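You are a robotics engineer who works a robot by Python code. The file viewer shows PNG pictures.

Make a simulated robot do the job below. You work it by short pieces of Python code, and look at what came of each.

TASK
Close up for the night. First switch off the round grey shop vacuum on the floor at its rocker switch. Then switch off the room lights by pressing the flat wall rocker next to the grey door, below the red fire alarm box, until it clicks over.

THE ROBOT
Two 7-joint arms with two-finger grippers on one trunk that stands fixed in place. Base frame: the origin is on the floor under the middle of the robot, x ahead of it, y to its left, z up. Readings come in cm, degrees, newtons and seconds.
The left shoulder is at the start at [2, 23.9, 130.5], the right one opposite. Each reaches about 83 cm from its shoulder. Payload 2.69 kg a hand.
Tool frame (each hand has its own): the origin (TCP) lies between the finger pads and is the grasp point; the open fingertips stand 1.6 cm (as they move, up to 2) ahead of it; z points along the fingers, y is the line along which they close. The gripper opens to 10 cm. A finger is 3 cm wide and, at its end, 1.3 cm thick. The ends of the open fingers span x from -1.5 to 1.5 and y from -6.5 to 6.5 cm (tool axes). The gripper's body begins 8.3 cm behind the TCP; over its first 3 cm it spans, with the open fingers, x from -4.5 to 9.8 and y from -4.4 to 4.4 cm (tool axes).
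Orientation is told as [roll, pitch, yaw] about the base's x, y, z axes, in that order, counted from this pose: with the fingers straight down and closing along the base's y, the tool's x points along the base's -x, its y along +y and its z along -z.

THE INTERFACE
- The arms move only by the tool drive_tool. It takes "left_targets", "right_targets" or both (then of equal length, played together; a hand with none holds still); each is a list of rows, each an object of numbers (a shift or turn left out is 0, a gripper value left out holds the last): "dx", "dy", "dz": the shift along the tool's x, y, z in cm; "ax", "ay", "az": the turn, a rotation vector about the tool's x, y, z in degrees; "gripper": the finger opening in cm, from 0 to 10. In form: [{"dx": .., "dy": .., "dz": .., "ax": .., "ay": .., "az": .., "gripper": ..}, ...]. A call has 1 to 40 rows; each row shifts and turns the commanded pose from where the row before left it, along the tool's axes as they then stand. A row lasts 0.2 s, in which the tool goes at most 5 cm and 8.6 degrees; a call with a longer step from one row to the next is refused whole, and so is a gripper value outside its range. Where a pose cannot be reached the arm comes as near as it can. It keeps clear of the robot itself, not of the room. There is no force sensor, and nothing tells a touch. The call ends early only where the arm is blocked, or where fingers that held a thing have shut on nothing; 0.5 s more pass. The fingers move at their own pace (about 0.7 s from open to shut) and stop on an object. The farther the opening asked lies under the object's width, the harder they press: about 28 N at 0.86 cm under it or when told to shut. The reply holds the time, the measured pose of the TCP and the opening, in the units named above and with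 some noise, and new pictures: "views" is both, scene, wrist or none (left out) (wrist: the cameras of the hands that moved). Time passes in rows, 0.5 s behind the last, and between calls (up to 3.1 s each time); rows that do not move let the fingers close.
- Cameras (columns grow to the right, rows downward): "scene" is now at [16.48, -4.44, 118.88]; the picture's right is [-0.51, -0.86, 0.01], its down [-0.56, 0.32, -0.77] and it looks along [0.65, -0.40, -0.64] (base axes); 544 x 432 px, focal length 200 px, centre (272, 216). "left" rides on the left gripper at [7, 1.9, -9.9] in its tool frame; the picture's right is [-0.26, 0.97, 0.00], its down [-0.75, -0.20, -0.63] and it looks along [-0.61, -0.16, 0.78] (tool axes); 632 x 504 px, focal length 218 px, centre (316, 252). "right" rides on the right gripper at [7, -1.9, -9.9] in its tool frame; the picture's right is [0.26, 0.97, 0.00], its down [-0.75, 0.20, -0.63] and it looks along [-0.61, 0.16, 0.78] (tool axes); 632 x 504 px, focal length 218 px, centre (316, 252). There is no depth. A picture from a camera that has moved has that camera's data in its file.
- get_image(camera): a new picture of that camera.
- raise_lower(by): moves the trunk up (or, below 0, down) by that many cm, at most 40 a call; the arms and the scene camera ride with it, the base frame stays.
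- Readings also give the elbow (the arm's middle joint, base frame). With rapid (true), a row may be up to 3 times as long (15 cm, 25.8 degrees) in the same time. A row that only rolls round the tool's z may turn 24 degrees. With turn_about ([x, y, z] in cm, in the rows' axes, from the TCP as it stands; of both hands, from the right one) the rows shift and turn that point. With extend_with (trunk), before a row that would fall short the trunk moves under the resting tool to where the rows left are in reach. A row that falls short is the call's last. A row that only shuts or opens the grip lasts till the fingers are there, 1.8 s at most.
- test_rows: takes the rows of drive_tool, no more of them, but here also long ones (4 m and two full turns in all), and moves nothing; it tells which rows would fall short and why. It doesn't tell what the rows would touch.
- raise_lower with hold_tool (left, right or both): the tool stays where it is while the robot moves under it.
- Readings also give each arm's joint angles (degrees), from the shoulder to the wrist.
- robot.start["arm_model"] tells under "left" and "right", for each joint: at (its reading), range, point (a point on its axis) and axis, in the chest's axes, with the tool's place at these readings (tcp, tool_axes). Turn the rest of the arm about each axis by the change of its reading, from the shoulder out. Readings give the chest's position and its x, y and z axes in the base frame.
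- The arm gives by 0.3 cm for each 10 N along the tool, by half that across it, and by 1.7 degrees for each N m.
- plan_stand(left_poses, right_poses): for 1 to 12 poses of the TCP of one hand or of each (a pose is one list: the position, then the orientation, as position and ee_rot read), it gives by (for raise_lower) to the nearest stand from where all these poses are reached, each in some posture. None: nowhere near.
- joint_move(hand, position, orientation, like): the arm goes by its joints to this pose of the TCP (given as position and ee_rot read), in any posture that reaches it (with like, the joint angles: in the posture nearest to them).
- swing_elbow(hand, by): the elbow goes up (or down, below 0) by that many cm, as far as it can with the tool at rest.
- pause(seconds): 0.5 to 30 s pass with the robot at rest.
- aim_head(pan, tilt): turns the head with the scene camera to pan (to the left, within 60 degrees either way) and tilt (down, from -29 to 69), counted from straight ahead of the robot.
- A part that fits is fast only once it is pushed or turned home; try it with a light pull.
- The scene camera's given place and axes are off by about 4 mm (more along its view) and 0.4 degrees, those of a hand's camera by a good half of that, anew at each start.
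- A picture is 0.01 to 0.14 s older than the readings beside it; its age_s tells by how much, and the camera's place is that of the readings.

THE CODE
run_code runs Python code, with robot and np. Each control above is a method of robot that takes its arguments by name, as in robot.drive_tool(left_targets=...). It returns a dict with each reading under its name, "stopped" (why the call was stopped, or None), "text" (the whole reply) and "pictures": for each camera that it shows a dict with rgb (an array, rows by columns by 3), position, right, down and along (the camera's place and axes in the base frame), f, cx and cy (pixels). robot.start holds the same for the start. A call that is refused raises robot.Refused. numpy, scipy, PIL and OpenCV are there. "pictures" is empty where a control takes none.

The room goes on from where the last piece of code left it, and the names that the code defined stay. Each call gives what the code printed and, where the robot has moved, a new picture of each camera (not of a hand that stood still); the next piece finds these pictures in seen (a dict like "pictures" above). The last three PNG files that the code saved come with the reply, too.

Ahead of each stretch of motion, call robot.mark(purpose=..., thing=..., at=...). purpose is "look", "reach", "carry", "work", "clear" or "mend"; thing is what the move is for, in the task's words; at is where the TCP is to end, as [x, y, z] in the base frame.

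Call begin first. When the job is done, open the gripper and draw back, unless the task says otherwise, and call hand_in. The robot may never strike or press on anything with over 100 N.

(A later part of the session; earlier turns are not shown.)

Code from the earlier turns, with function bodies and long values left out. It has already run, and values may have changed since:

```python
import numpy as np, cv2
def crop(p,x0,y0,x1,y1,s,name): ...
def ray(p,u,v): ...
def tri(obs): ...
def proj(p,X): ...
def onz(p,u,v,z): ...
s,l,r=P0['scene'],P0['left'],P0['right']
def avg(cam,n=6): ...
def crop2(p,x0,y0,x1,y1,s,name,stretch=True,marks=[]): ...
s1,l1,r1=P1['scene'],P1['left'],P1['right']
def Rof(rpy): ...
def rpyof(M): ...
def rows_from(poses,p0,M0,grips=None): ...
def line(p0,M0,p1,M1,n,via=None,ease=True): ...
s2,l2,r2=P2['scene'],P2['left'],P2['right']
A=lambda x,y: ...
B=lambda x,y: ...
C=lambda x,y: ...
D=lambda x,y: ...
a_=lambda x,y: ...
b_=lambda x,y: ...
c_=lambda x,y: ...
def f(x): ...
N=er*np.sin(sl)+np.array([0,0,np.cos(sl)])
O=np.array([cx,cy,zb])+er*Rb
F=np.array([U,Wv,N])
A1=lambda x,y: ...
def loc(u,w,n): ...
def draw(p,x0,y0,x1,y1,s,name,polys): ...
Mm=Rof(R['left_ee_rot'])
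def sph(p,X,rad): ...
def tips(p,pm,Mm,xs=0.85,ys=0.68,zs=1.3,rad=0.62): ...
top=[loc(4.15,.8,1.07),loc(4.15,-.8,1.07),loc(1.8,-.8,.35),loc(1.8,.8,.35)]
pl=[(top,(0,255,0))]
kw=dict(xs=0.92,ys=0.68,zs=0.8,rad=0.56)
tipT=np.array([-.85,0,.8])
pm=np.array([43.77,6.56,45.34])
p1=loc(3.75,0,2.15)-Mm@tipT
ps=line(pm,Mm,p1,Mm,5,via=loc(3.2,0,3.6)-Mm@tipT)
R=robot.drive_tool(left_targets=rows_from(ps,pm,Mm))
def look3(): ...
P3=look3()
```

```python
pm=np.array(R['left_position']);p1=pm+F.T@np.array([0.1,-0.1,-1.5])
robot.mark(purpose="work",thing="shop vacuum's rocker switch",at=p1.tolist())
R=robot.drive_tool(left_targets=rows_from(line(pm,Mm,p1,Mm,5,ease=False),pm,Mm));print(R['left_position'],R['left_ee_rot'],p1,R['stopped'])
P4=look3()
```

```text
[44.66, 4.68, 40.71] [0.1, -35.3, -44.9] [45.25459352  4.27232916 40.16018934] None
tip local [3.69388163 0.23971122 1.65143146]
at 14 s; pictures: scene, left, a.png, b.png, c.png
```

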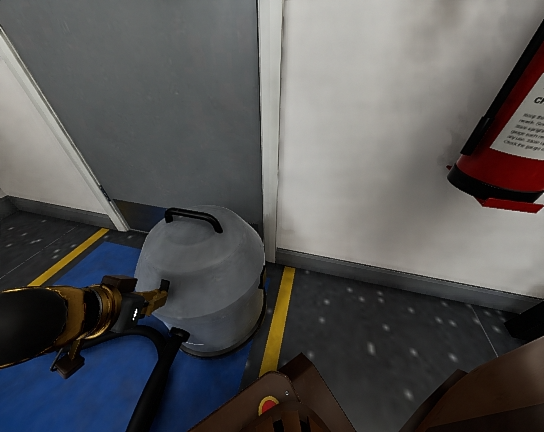

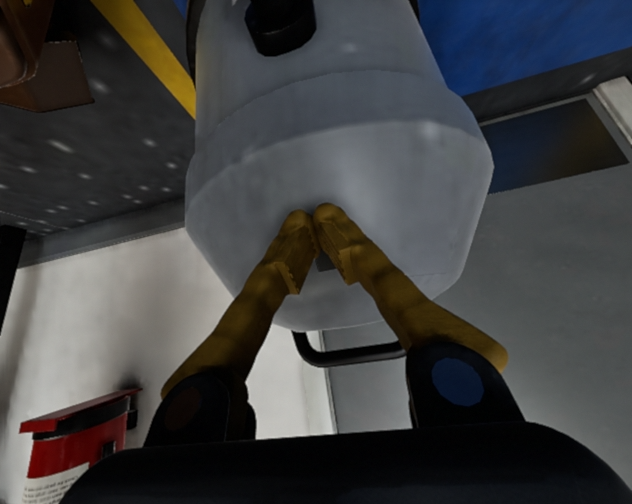

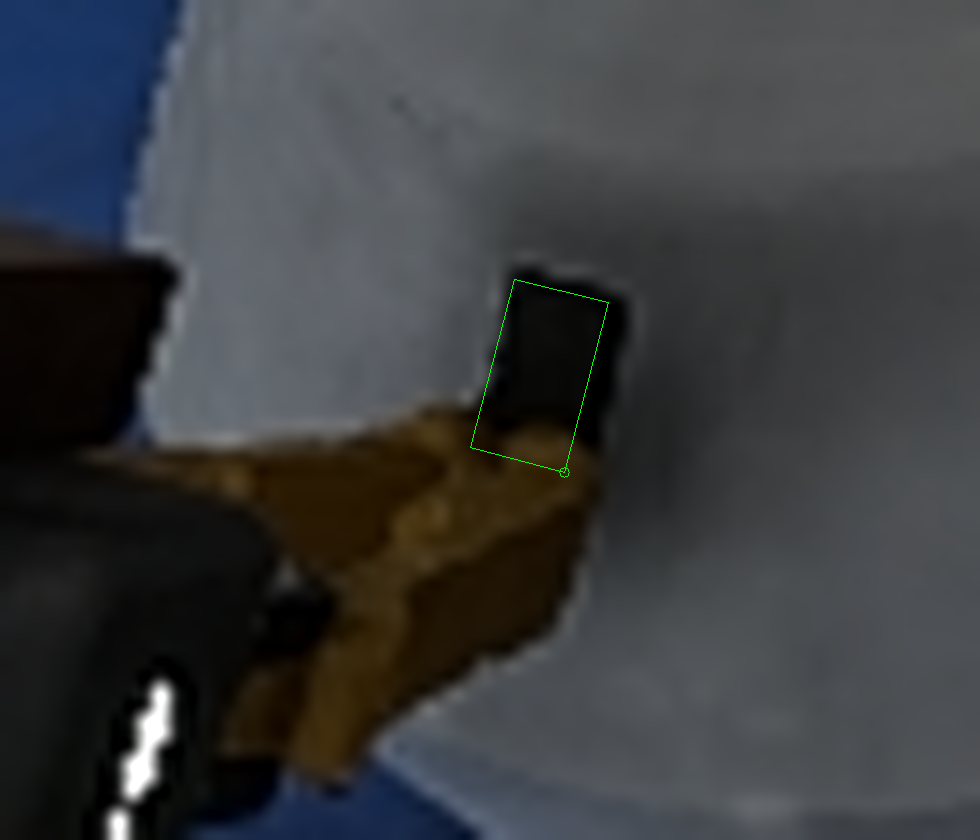

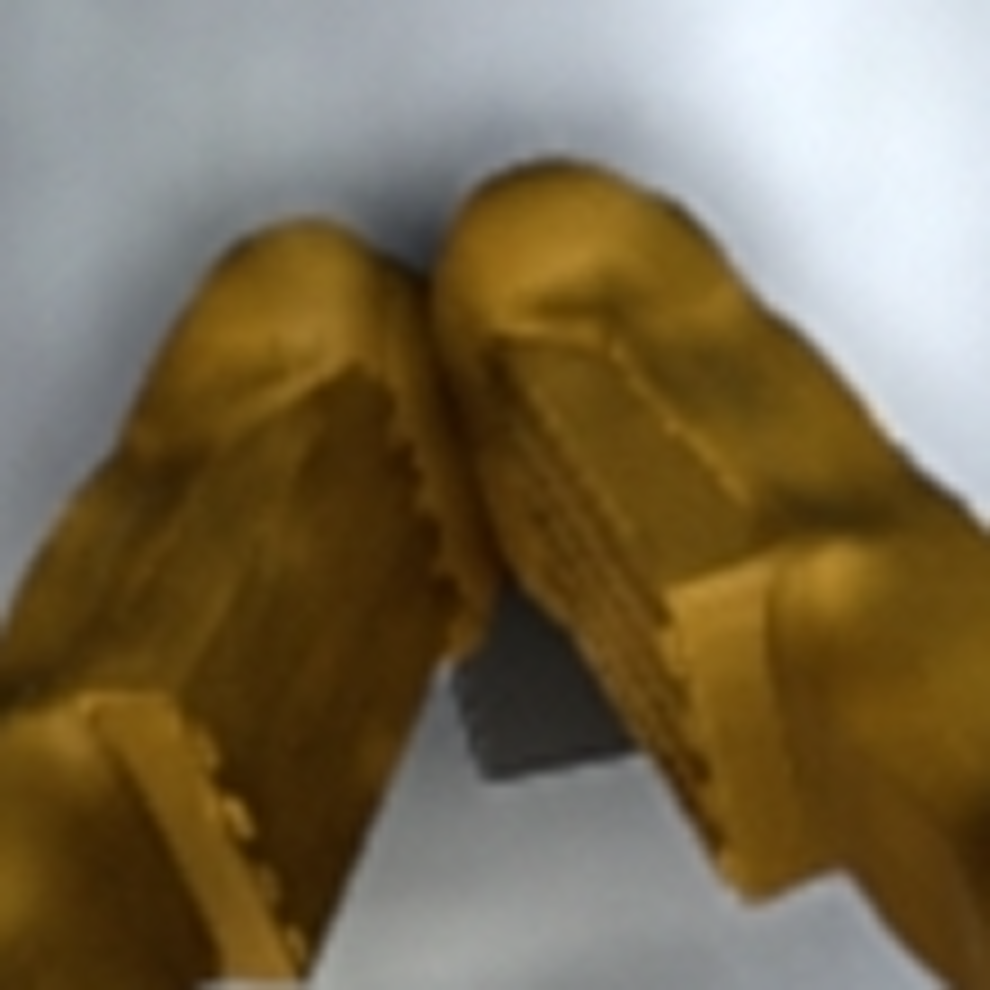

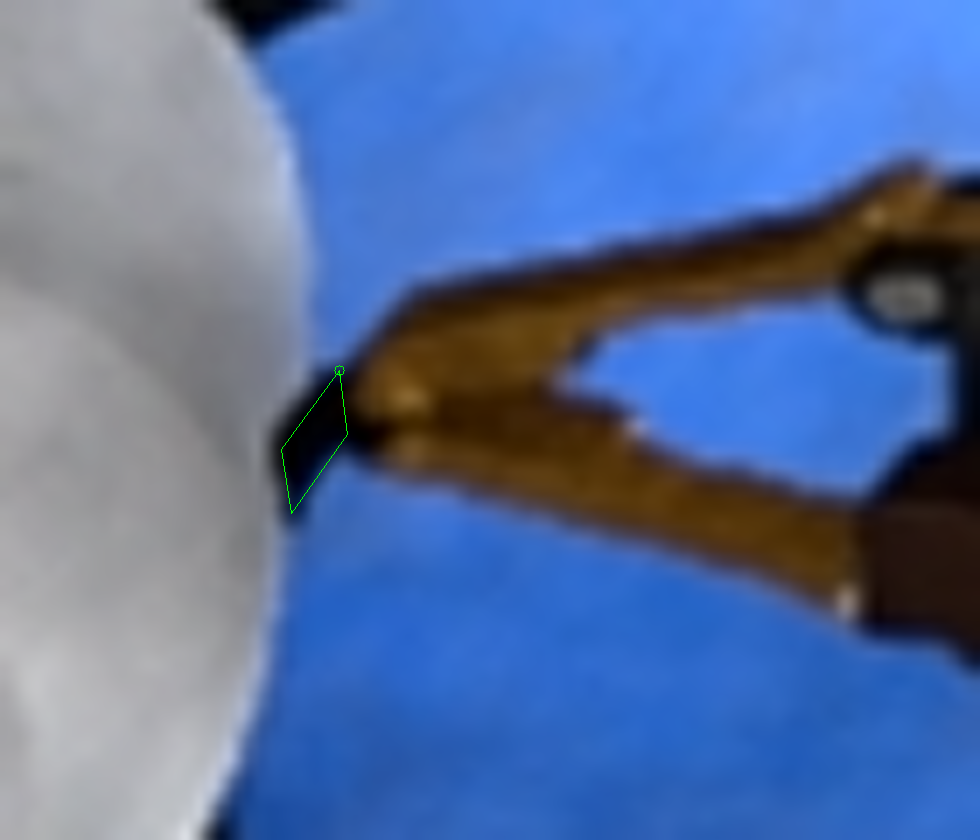

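```python
print(R['text'])
crop2(r1,345,120,485,260,7,'a.png')
crop2(s1,235,245,290,310,15,'b.png')
crop2(r1,373,135,413,175,24,'c.png')
print(tri([(r1,393.5,155),(r,325+352/8,95+272/8),(s1,263,277),(s,165+708/7,265+490/7)]))
```

```text
clock: 13.9
left_position: [44.66, 4.68, 40.71]
left_ee_rot: [0.1, -35.3, -44.9]
left_opening: 0.0
left_joint angles: [64.6, 25.7, 62.3, 90.5, -160.9, -31.2, 67.2]
left_elbow: [28.84, 35.49, 76.23]
right_position: [39.38, -44.52, 87.95]
right_ee_rot: [0.1, 0.0, -0.1]
right_opening: 9.98
right_joint angles: [164.5, 11.5, -26.9, 98.2, -2.5, -62.1, -27.7]
right_elbow: [13.16, -31.5, 120.07]
left joints allow a turn about the tool's z of: [250.0, -180.0]
trunk travel left (down, up): [-13.2, 55.8]
chest position: [1.46, -0.05, 90.56]
chest axes: [[0.9999, 0.0, -0.016], [0.0, 1.0, -0.0003], [0.016, 0.0003, 0.9999]]
head pan, tilt: [-30.8, 39.2]
(array([ 44.05, -19.02,  29.83]), [0.21, 0.15, 0.19, 0.06])
at 14 s; pictures: a.png, b.png, c.png
```

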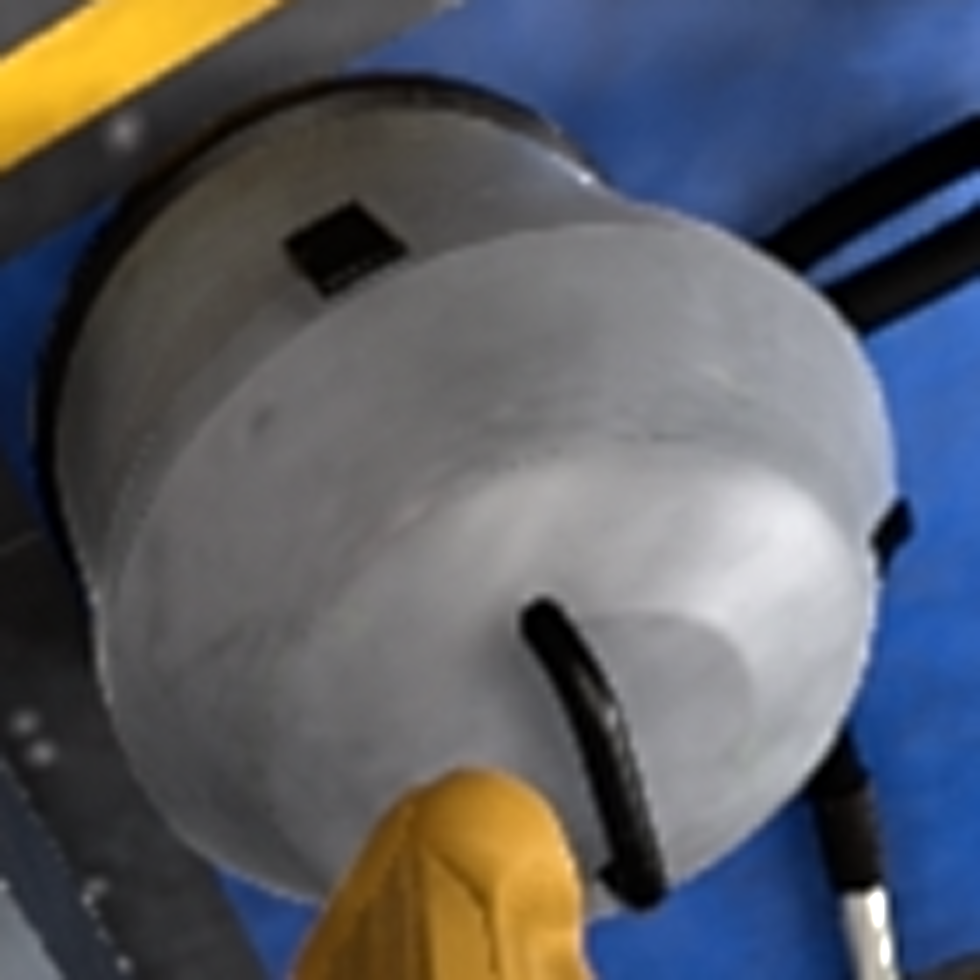

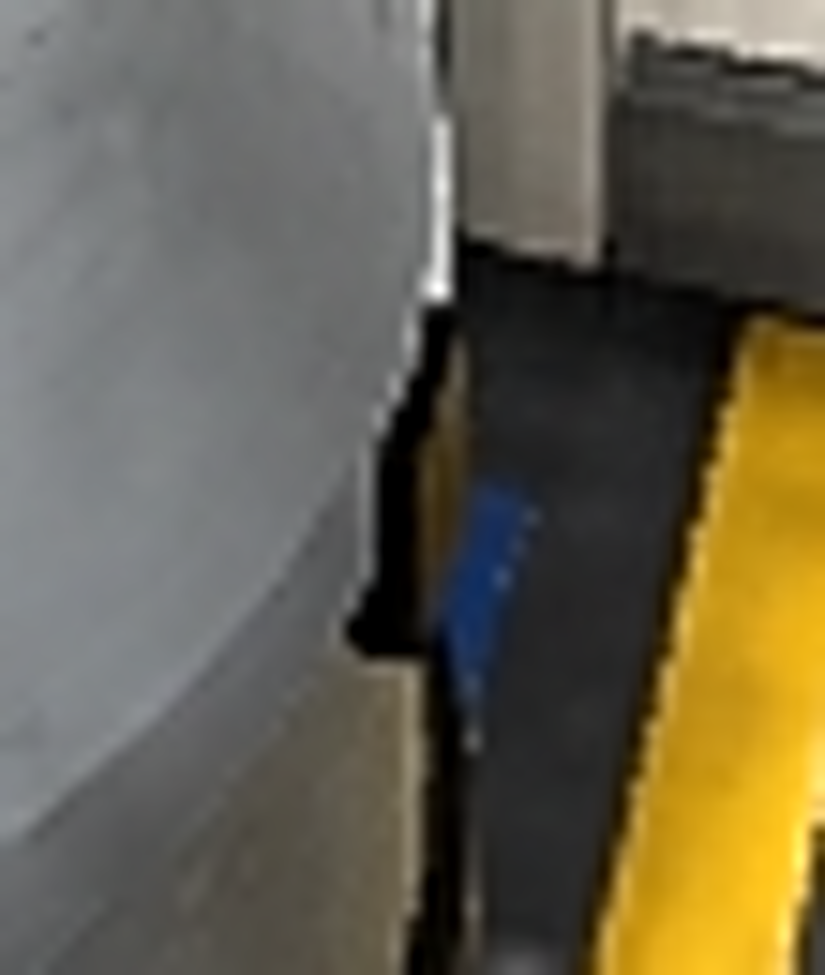

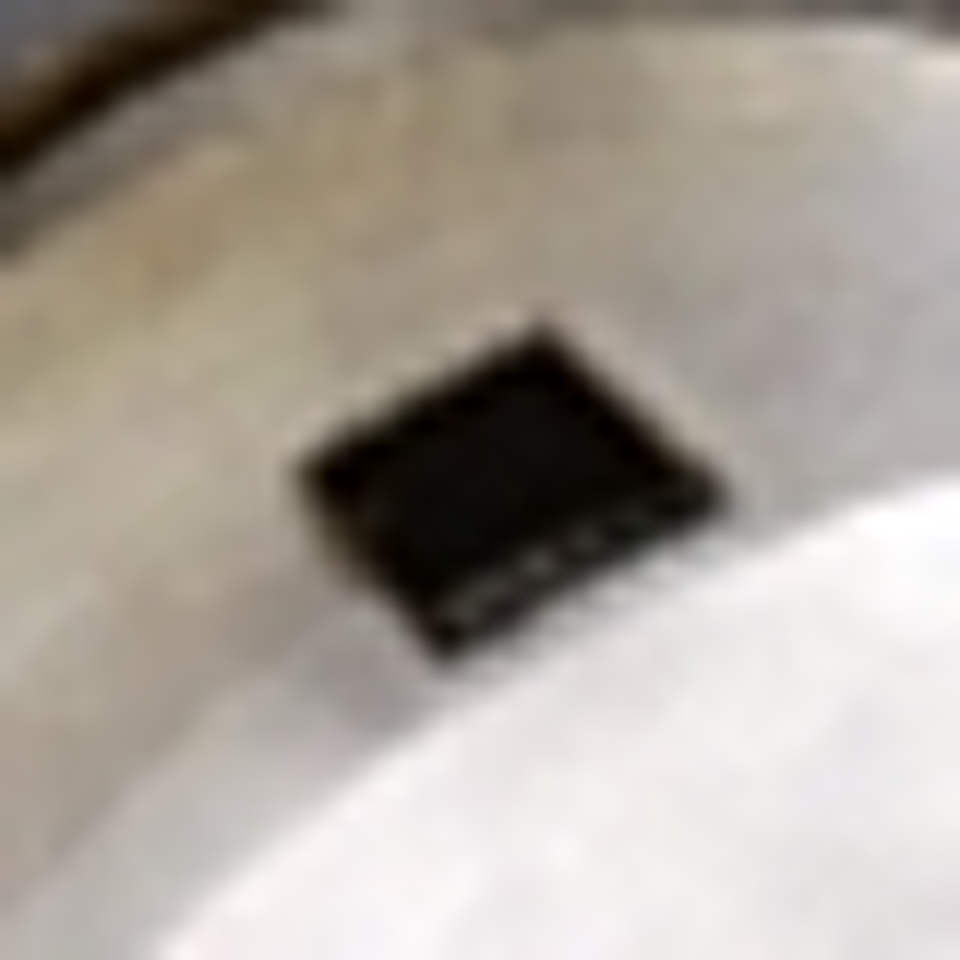

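```python
l3,l4=P3['left'],P4['left']
E3=lambda x,y:(l3,265+x/9,185+y/9);E4=lambda x,y:(l4,265+x/9,185+y/9)
for o_ in ([E3(480,738),A1(500,290),D(345,455)],[E4(487,780),A1(500,290),D(345,455)],[E3(480,738),C(280,450)],[B(298,242),C(345,368)]):
    X,e=tri(o_);print(X,e,(F@(X-O)).round(2))
p4=np.array(R['left_position']);M4=Rof(R['left_ee_rot'])
for q in([-1.5,0,1.4],[-1.2,0,1.4],[-.85,0,1.4]):print(q,(F@(p4+M4@q-O)).round(2))
crop2(P3['scene'],140,275,175,310,28,'a.png');crop2(P4['scene'],140,275,175,310,28,'b.png')
crop2(r,375,220,450,310,11,'c.png')
```

```text
[46.56  1.96 41.65] [0.04, 0.09, 0.08] [1.63 0.84 0.47]
[46.54  1.95 41.68] [0.04, 0.1, 0.09] [1.61 0.86 0.49]
[46.61  1.77 41.62] [0.06, 0.06] [1.57 0.94 0.31]
[45.16  3.24 39.89] [0.01, 0.01] [4.14 0.91 1.12]
[-1.5, 0, 1.4] [3.32 0.25 0.85]
[-1.2, 0, 1.4] [3.6  0.24 0.96]
[-0.85, 0, 1.4] [3.92 0.24 1.1 ]
at 14 s; pictures: a.png, b.png, c.png
```

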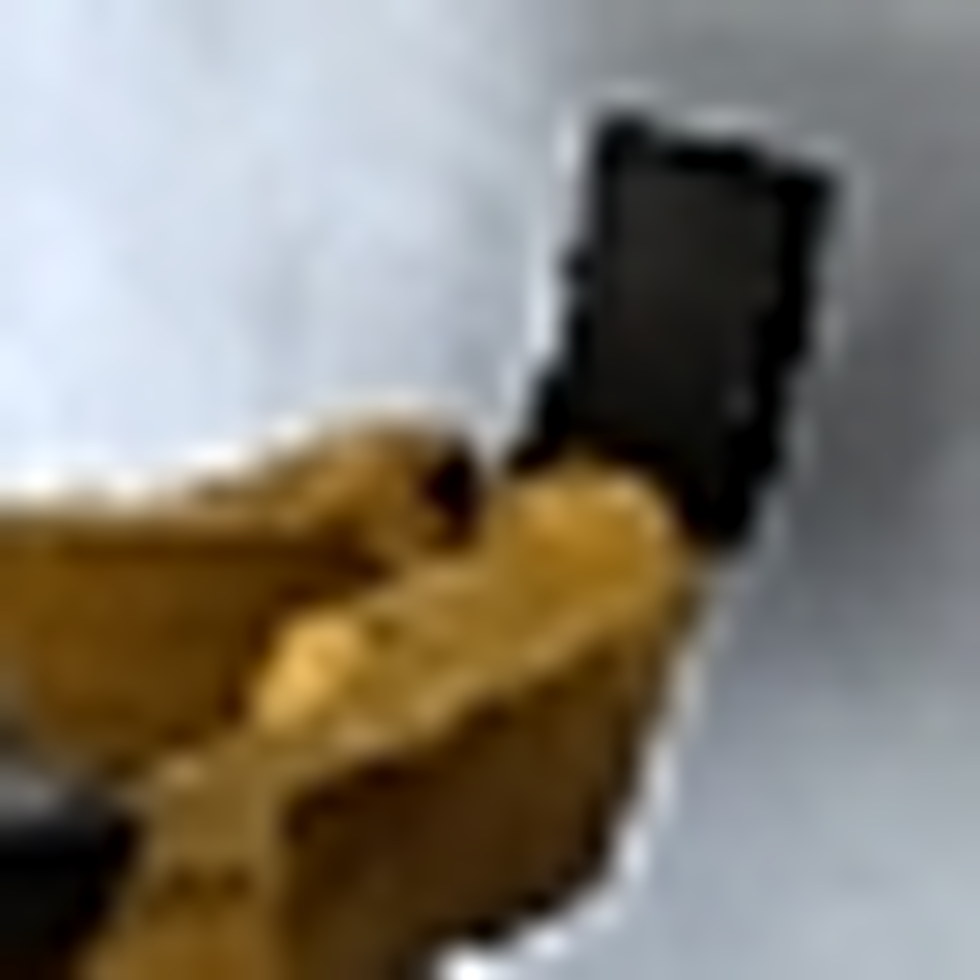

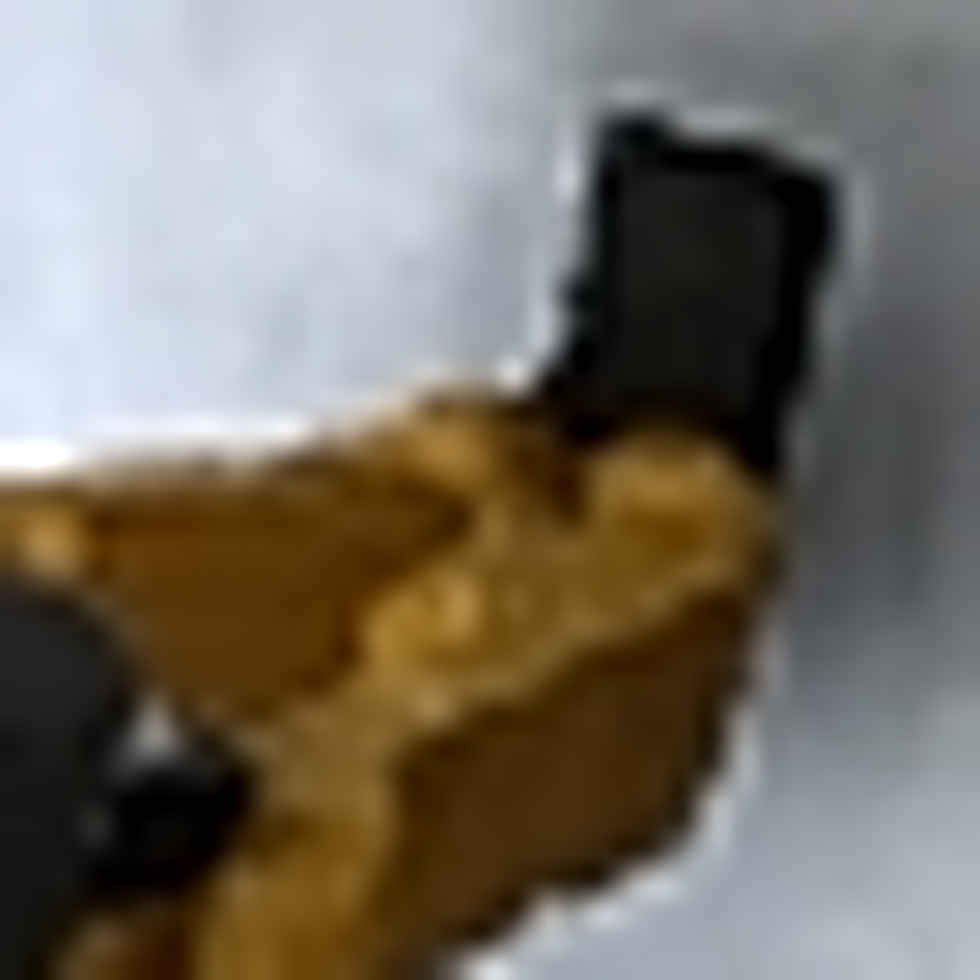

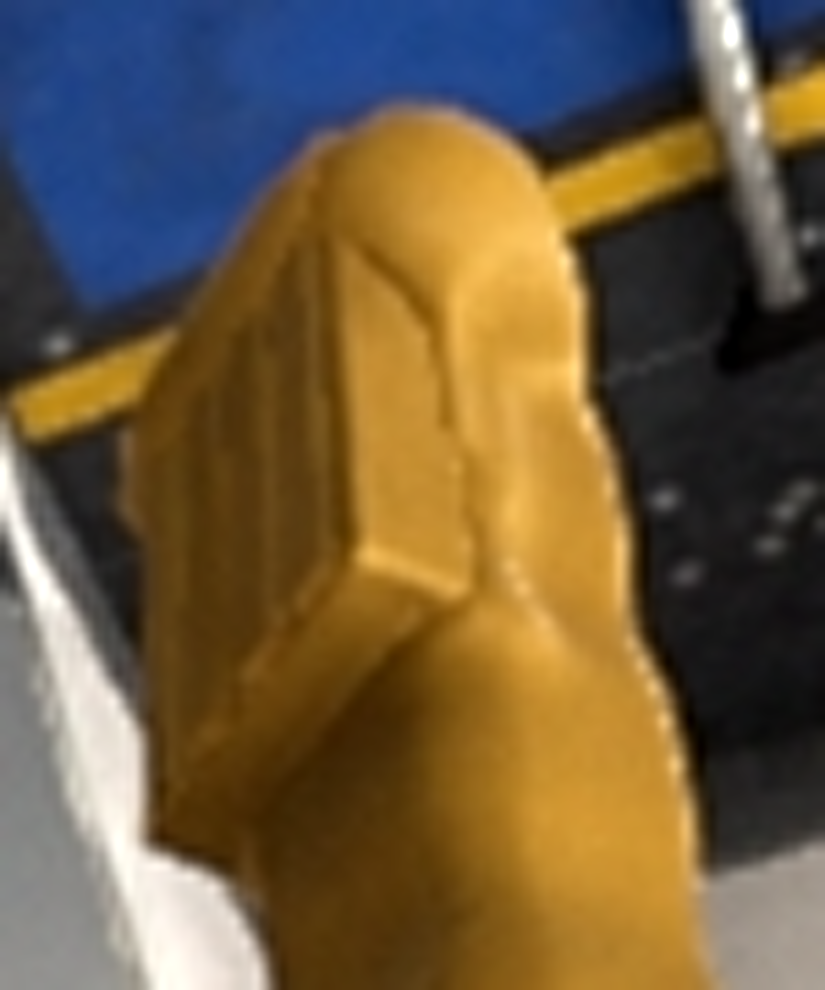

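```python
pc=p1.copy()
M2=Rof([0,-54,-45])
pa=loc(3.7,0.15,2.2)-Mm@tipT
pb=loc(4.05,0.05,2.3)-M2@tipT
pd=loc(4.3,0.05,1.0)-M2@tipT
ps1=line(pc,Mm,pa,Mm,2,ease=False)+line(pa,Mm,pb,M2,4)
ps2=line(pb,M2,pd,M2,5,ease=False)
t=robot.test_rows(left_targets=rows_from(ps1+ps2,pc,Mm))['text'];print(t)
assert 'every row' in t
robot.mark(purpose="mend",thing="shop vacuum's rocker switch",at=pb.tolist())
R=robot.drive_tool(left_targets=rows_from(ps1,pc,Mm));print(R['left_position'],R['left_ee_rot'],pb,R['stopped'])
pm=np.array(R['left_position']);print('tip local',F@(pm+Rof(R['left_ee_rot'])@tipT-O))
assert np.linalg.norm(pm-pb)<0.6
robot.mark(purpose="work",thing="shop vacuum's rocker switch",at=pd.tolist())
R=robot.drive_tool(left_targets=rows_from(line(pm,M2,pd,M2,5,ease=False),pm,M2));print(R['left_position'],R['left_ee_rot'],pd,R['stopped'],R['chest position'])
P5=look3()
```

```text
every row is in reach
[44.29, 5.24, 40.41] [-0.3, -53.9, -45.0] [44.27502127  5.32863854 40.37867085] None
tip local [3.98598825 0.10693819 2.25406263]
[44.53, 4.93, 39.86] [-0.2, -54.2, -45.2] [44.96170163  4.65427527 39.46971307] None [1.59, -0.03, 90.48]
tip local [4.23695938 0.16254668 1.63525402]
at 18 s; pictures: scene, left, a.png, b.png, c.png
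```

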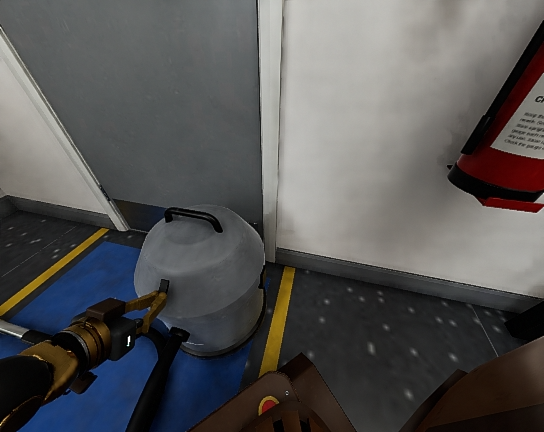

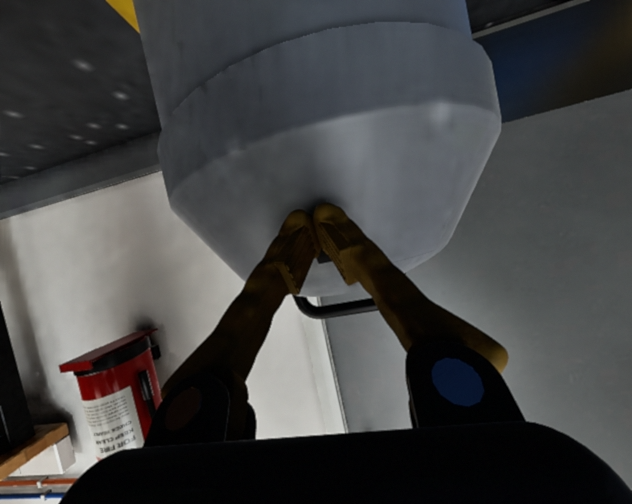

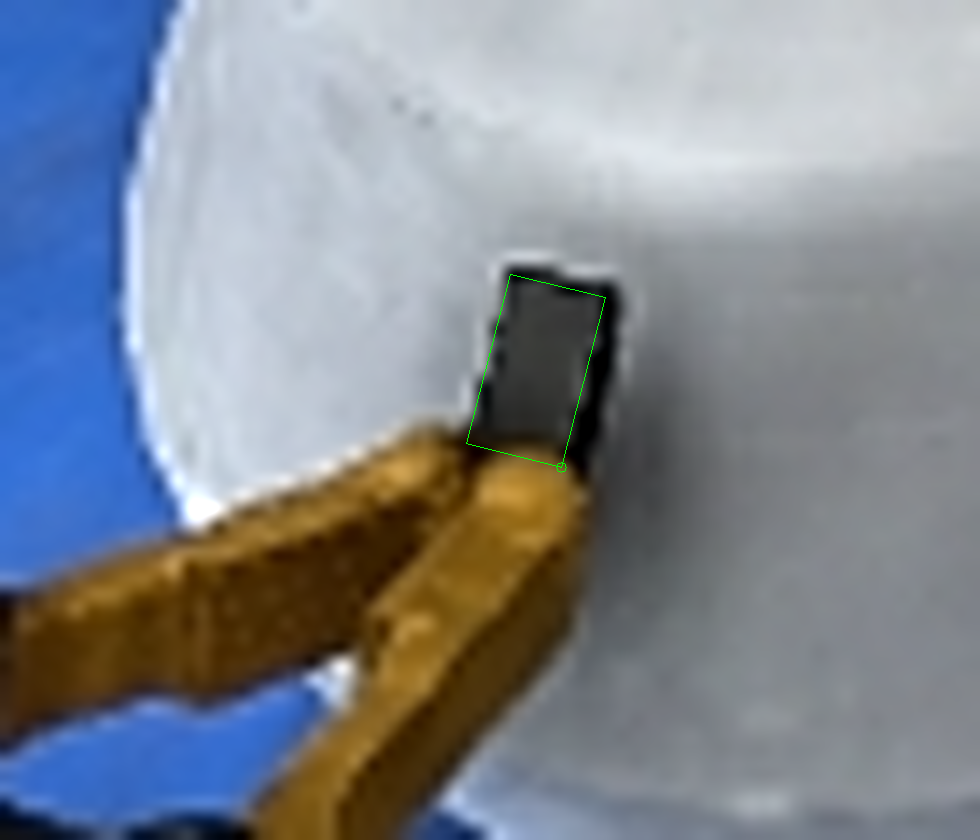

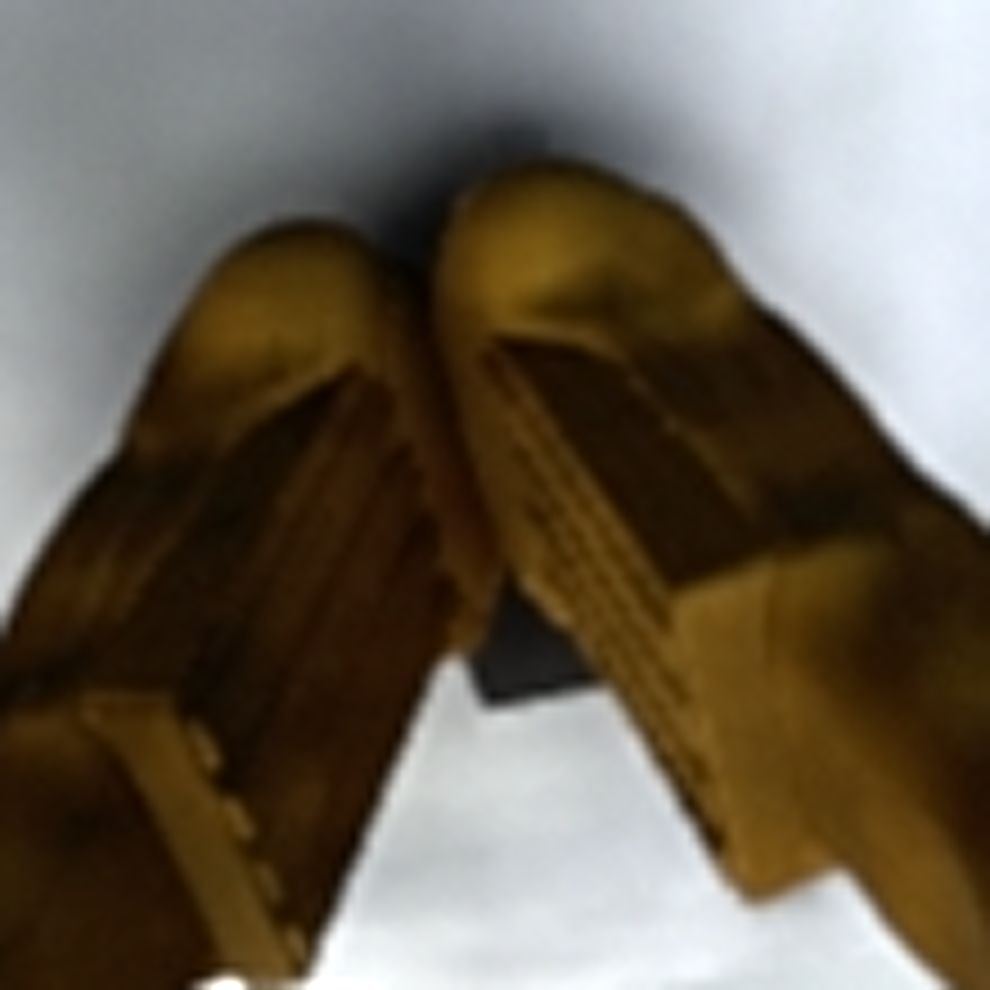

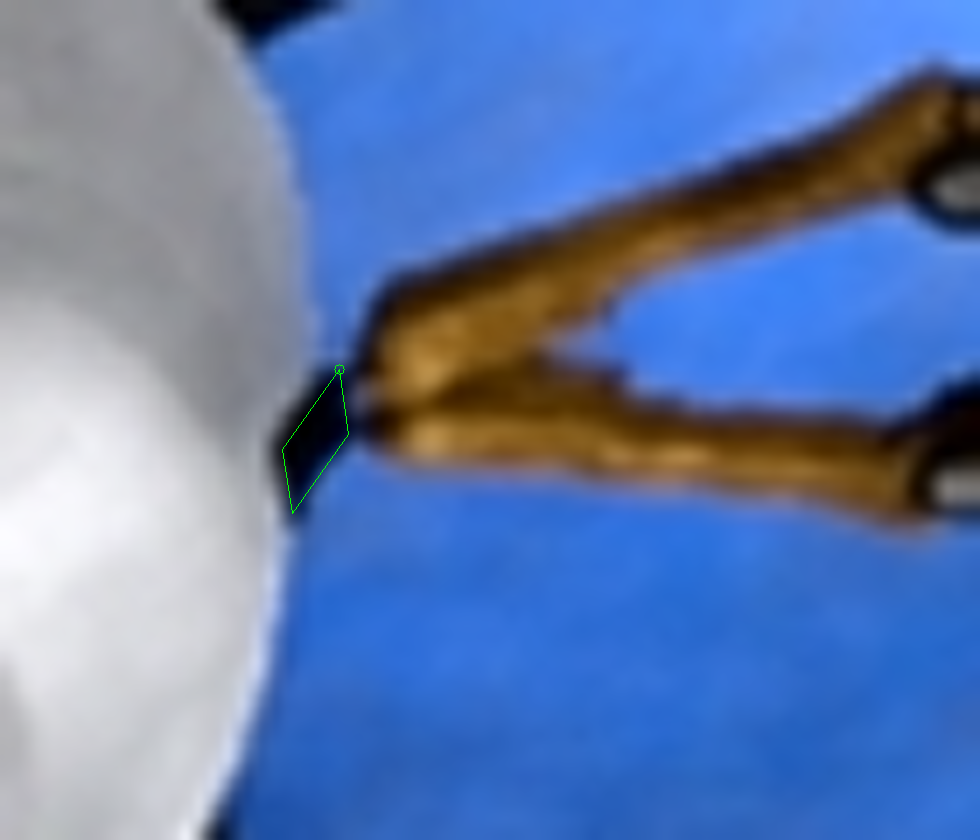

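```python
pc=pd.copy()
tipU=np.array([.85,0,.8]);M3=Rof([0,-59,-45])
pa=loc(4.1,0.1,2.4)-M2@tipT
pb=loc(1.65,0.05,2.0)-M3@tipU
pd=loc(1.65,0.05,0.6)-M3@tipU
ps1=line(pc,M2,pa,M2,2,ease=False)+line(pa,M2,pb,M3,5,via=(pa+pb)/2+N*1.0)
t=robot.test_rows(left_targets=rows_from(ps1+[(pd,M3)],pc,M2))['text'];print(t)
assert 'every row' in t
robot.mark(purpose="mend",thing="shop vacuum's rocker switch",at=pb.tolist())
R=robot.drive_tool(left_targets=rows_from(ps1,pc,M2));print(R['left_position'],R['left_ee_rot'],pb,R['stopped'])
pm=np.array(R['left_position']);print('tip local',F@(pm+Rof(R['left_ee_rot'])@tipU-O))
assert np.linalg.norm(pm-pb)<0.6
robot.mark(purpose="work",thing="shop vacuum's rocker switch",at=pd.tolist())
R=robot.drive_tool(left_targets=rows_from(line(pm,M3,pd,M3,5,ease=False),pm,M3));print(R['left_position'],R['left_ee_rot'],pd,R['stopped'],R['chest position'])
print('tipU local',F@(np.array(R['left_position'])+Rof(R['left_ee_rot'])@tipU-O))
P6=look3()
```

```text
every row is in reach
[45.92, 3.67, 43.77] [-0.2, -58.7, -44.9] [46.01066457  3.6127268  43.60028766] None
tip local [1.56741329 0.07497969 2.18392535]
[46.65, 2.87, 42.91] [-0.1, -58.8, -44.9] [46.85331241  2.78519367 42.84853402] None [1.52, 0.01, 90.32]
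tipU local [1.71081303 0.13288377 0.8084116 ]
tip local [0.01124813 0.13931609 0.84632948]
at 21 s; pictures: scene, left, a.png, b.png, c.png
```

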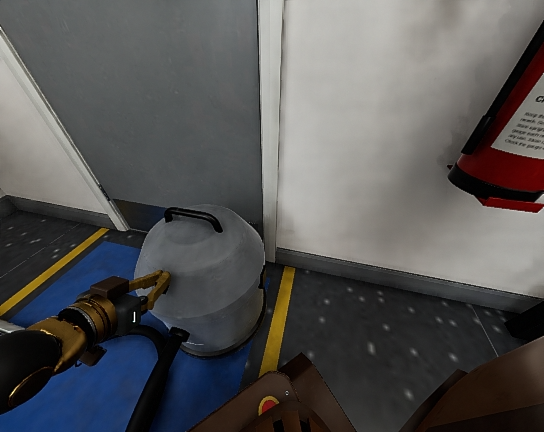

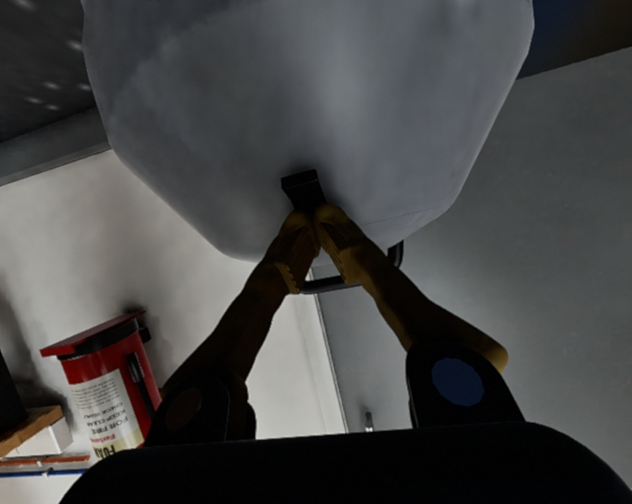

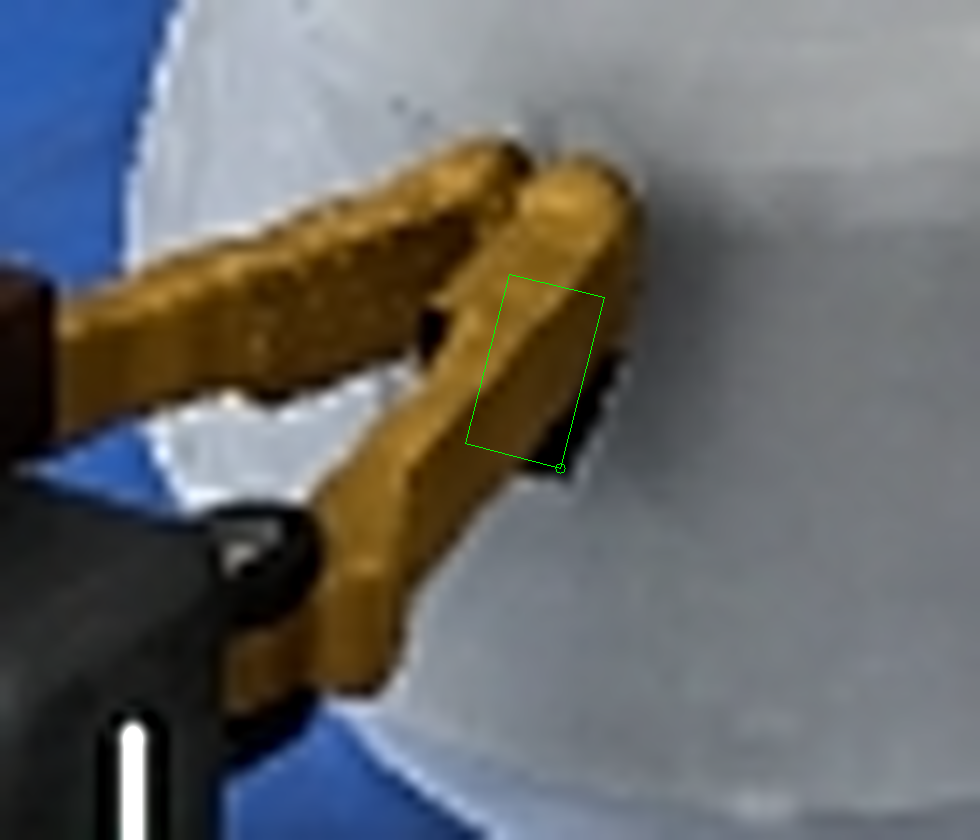

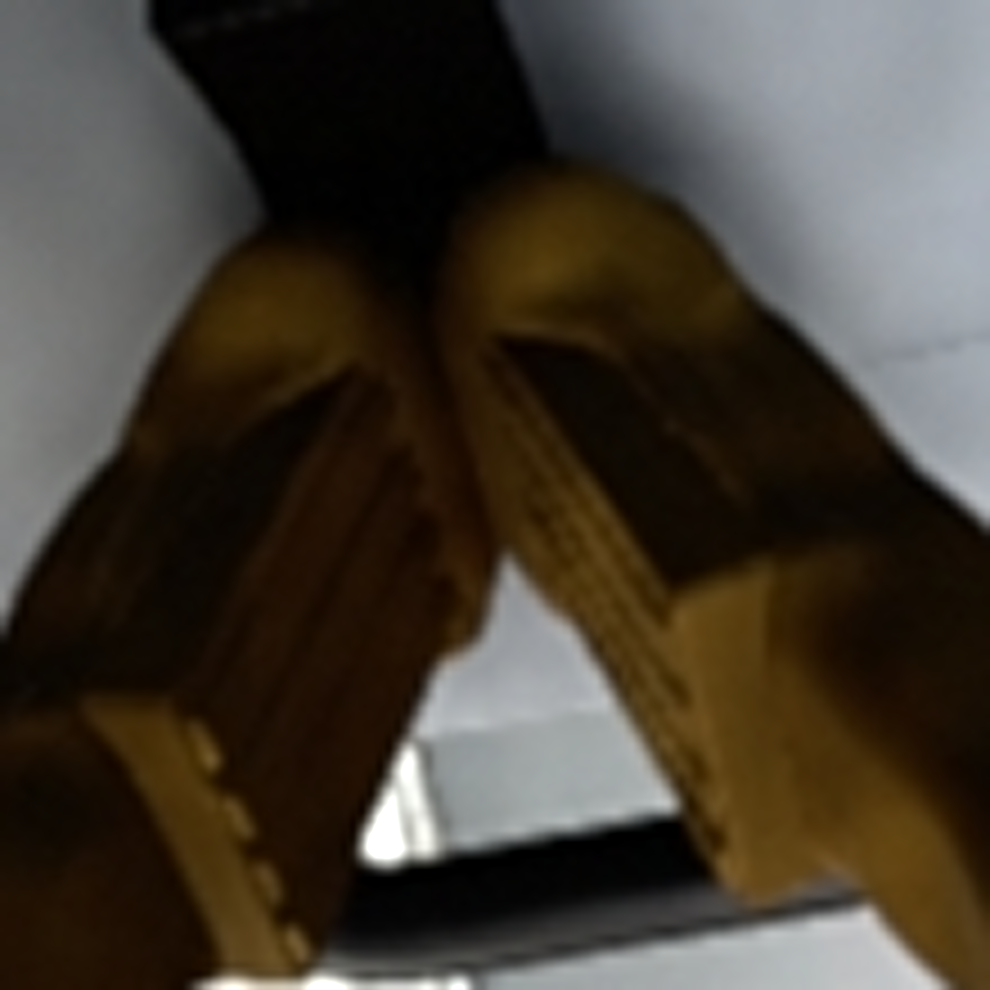

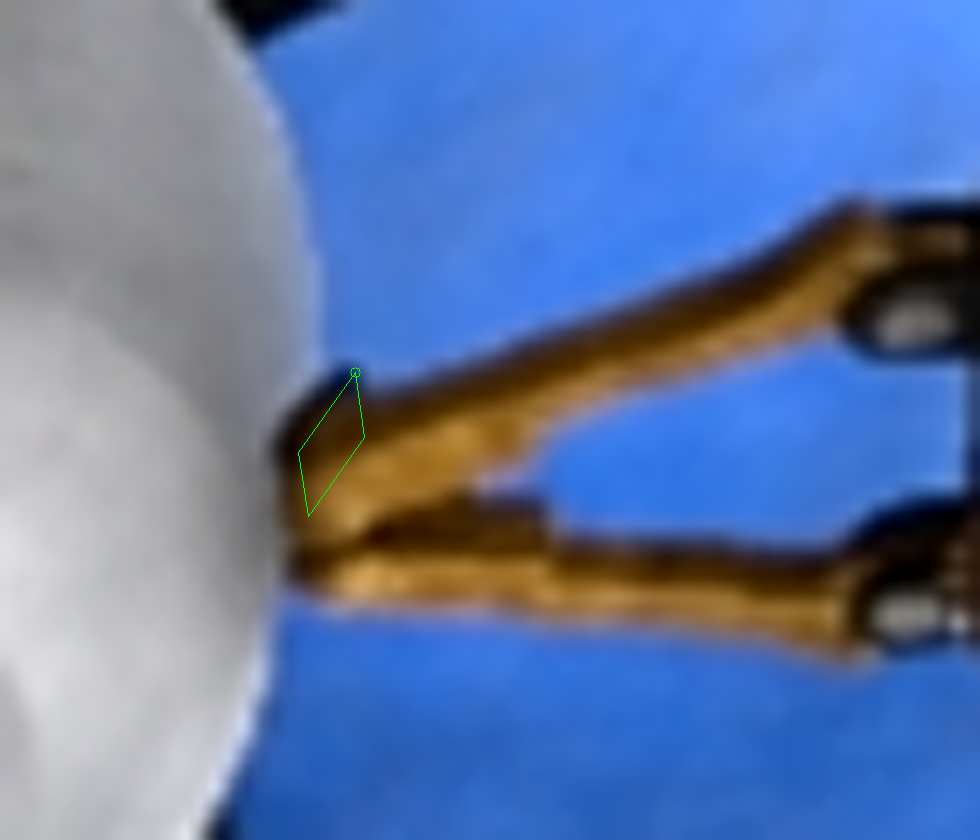

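```python
l6=dict(P6['left']);l6['rgb']=255*(np.asarray(P6['left']['rgb'])/255)**0.5
top=[loc(4.15,.88,1.1),loc(4.15,-.85,1.1),loc(1.62,-.85,.47),loc(1.62,.88,.47)];pl=[(top,(0,255,0))]
draw(l6,265,155,345,235,12,'a.png',pl)
print(F@(l6['position']-O))
for ang in(0,10,15,20,25,30):
    a=np.radians(14+ang);c0=np.array([2.885+.3*np.sin(np.radians(14)),.785-.3*np.cos(np.radians(14))])
    e=c0+1.3*np.array([np.cos(a),np.sin(a)])+.3*np.array([-np.sin(a),np.cos(a)]);b=e-.6*np.array([-np.sin(a),np.cos(a)])
    print(ang,((proj(l6,loc(e[0],.88,e[1]))-[265,155])*12).round(),((proj(l6,loc(b[0],.88,b[1]))-[265,155])*12).round())
```

```text
[ 8.06910396 -1.95201428 11.30320384]
0 [208. 392.] [213. 302.]
10 [213. 440.] [208. 329.]
15 [217. 466.] [207. 346.]
20 [222. 494.] [207. 366.]
25 [227. 522.] [208. 387.]
30 [234. 550.] [210. 410.]
at 21 s; pictures: a.png
```

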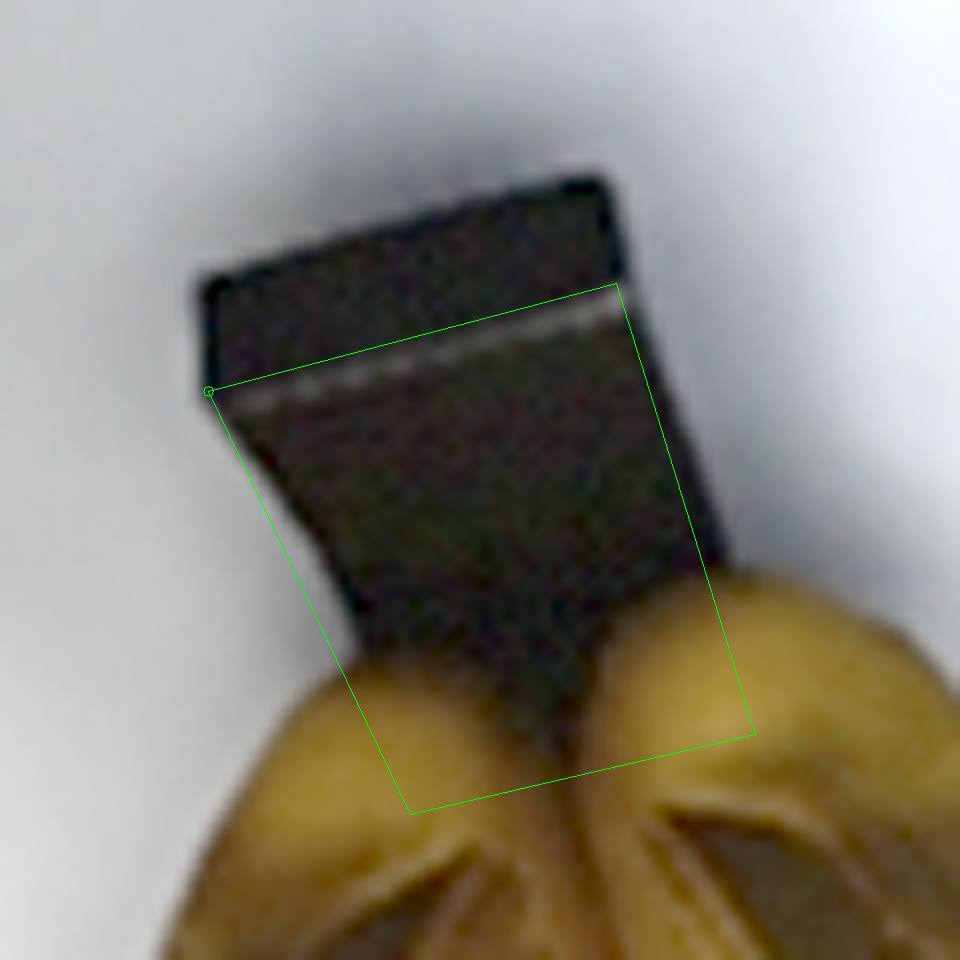

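```python
def onw(p,u,v,w):
    o,d=ray(p,u,v);o=F@(o-O);d=F@d;return (o+d*(w-o[1])/d[1]).round(2)
def onn(p,u,v,n):
    o,d=ray(p,u,v);o=F@(o-O);d=F@d;return (o+d*(n-o[2])/d[2]).round(3)
E6=lambda x,y:(l6,265+x/12,155+y/12)
w=onn(*E6(203,405),1.15)[1];print(w)
for q in[(195,275),(203,405),(318,545),(362,655)]:print(q,onw(*E6(*q),w))
w=onn(*B(293,242),1.1)[1];print(w)
for q in[(300,207),(293,242),(335,370),(372,435)]:print(q,onw(*B(*q),w))
def gam(p):
    p=dict(p);p['rgb']=255*(np.asarray(p['rgb'],float)/255)**0.5;return p
draw(gam(l2),288,175,333,220,22,'a.png',pl)
draw(gam(P5['left']),300,238,345,283,22,'b.png',pl)
draw(gam(P4['left']),300,238,345,283,22,'c.png',pl)
```

```text
0.908
(195, 275) [4.43 0.91 0.53]
(203, 405) [4.12 0.91 1.15]
(318, 545) [2.96 0.91 0.19]
(362, 655) [2.34 0.91 0.14]
0.954
(300, 207) [4.38 0.95 0.48]
(293, 242) [4.15 0.95 1.1 ]
(335, 370) [3.2  0.95 0.81]
(372, 435) [2.62 0.95 0.02]
at 21 s; pictures: a.png, b.png, c.png
```

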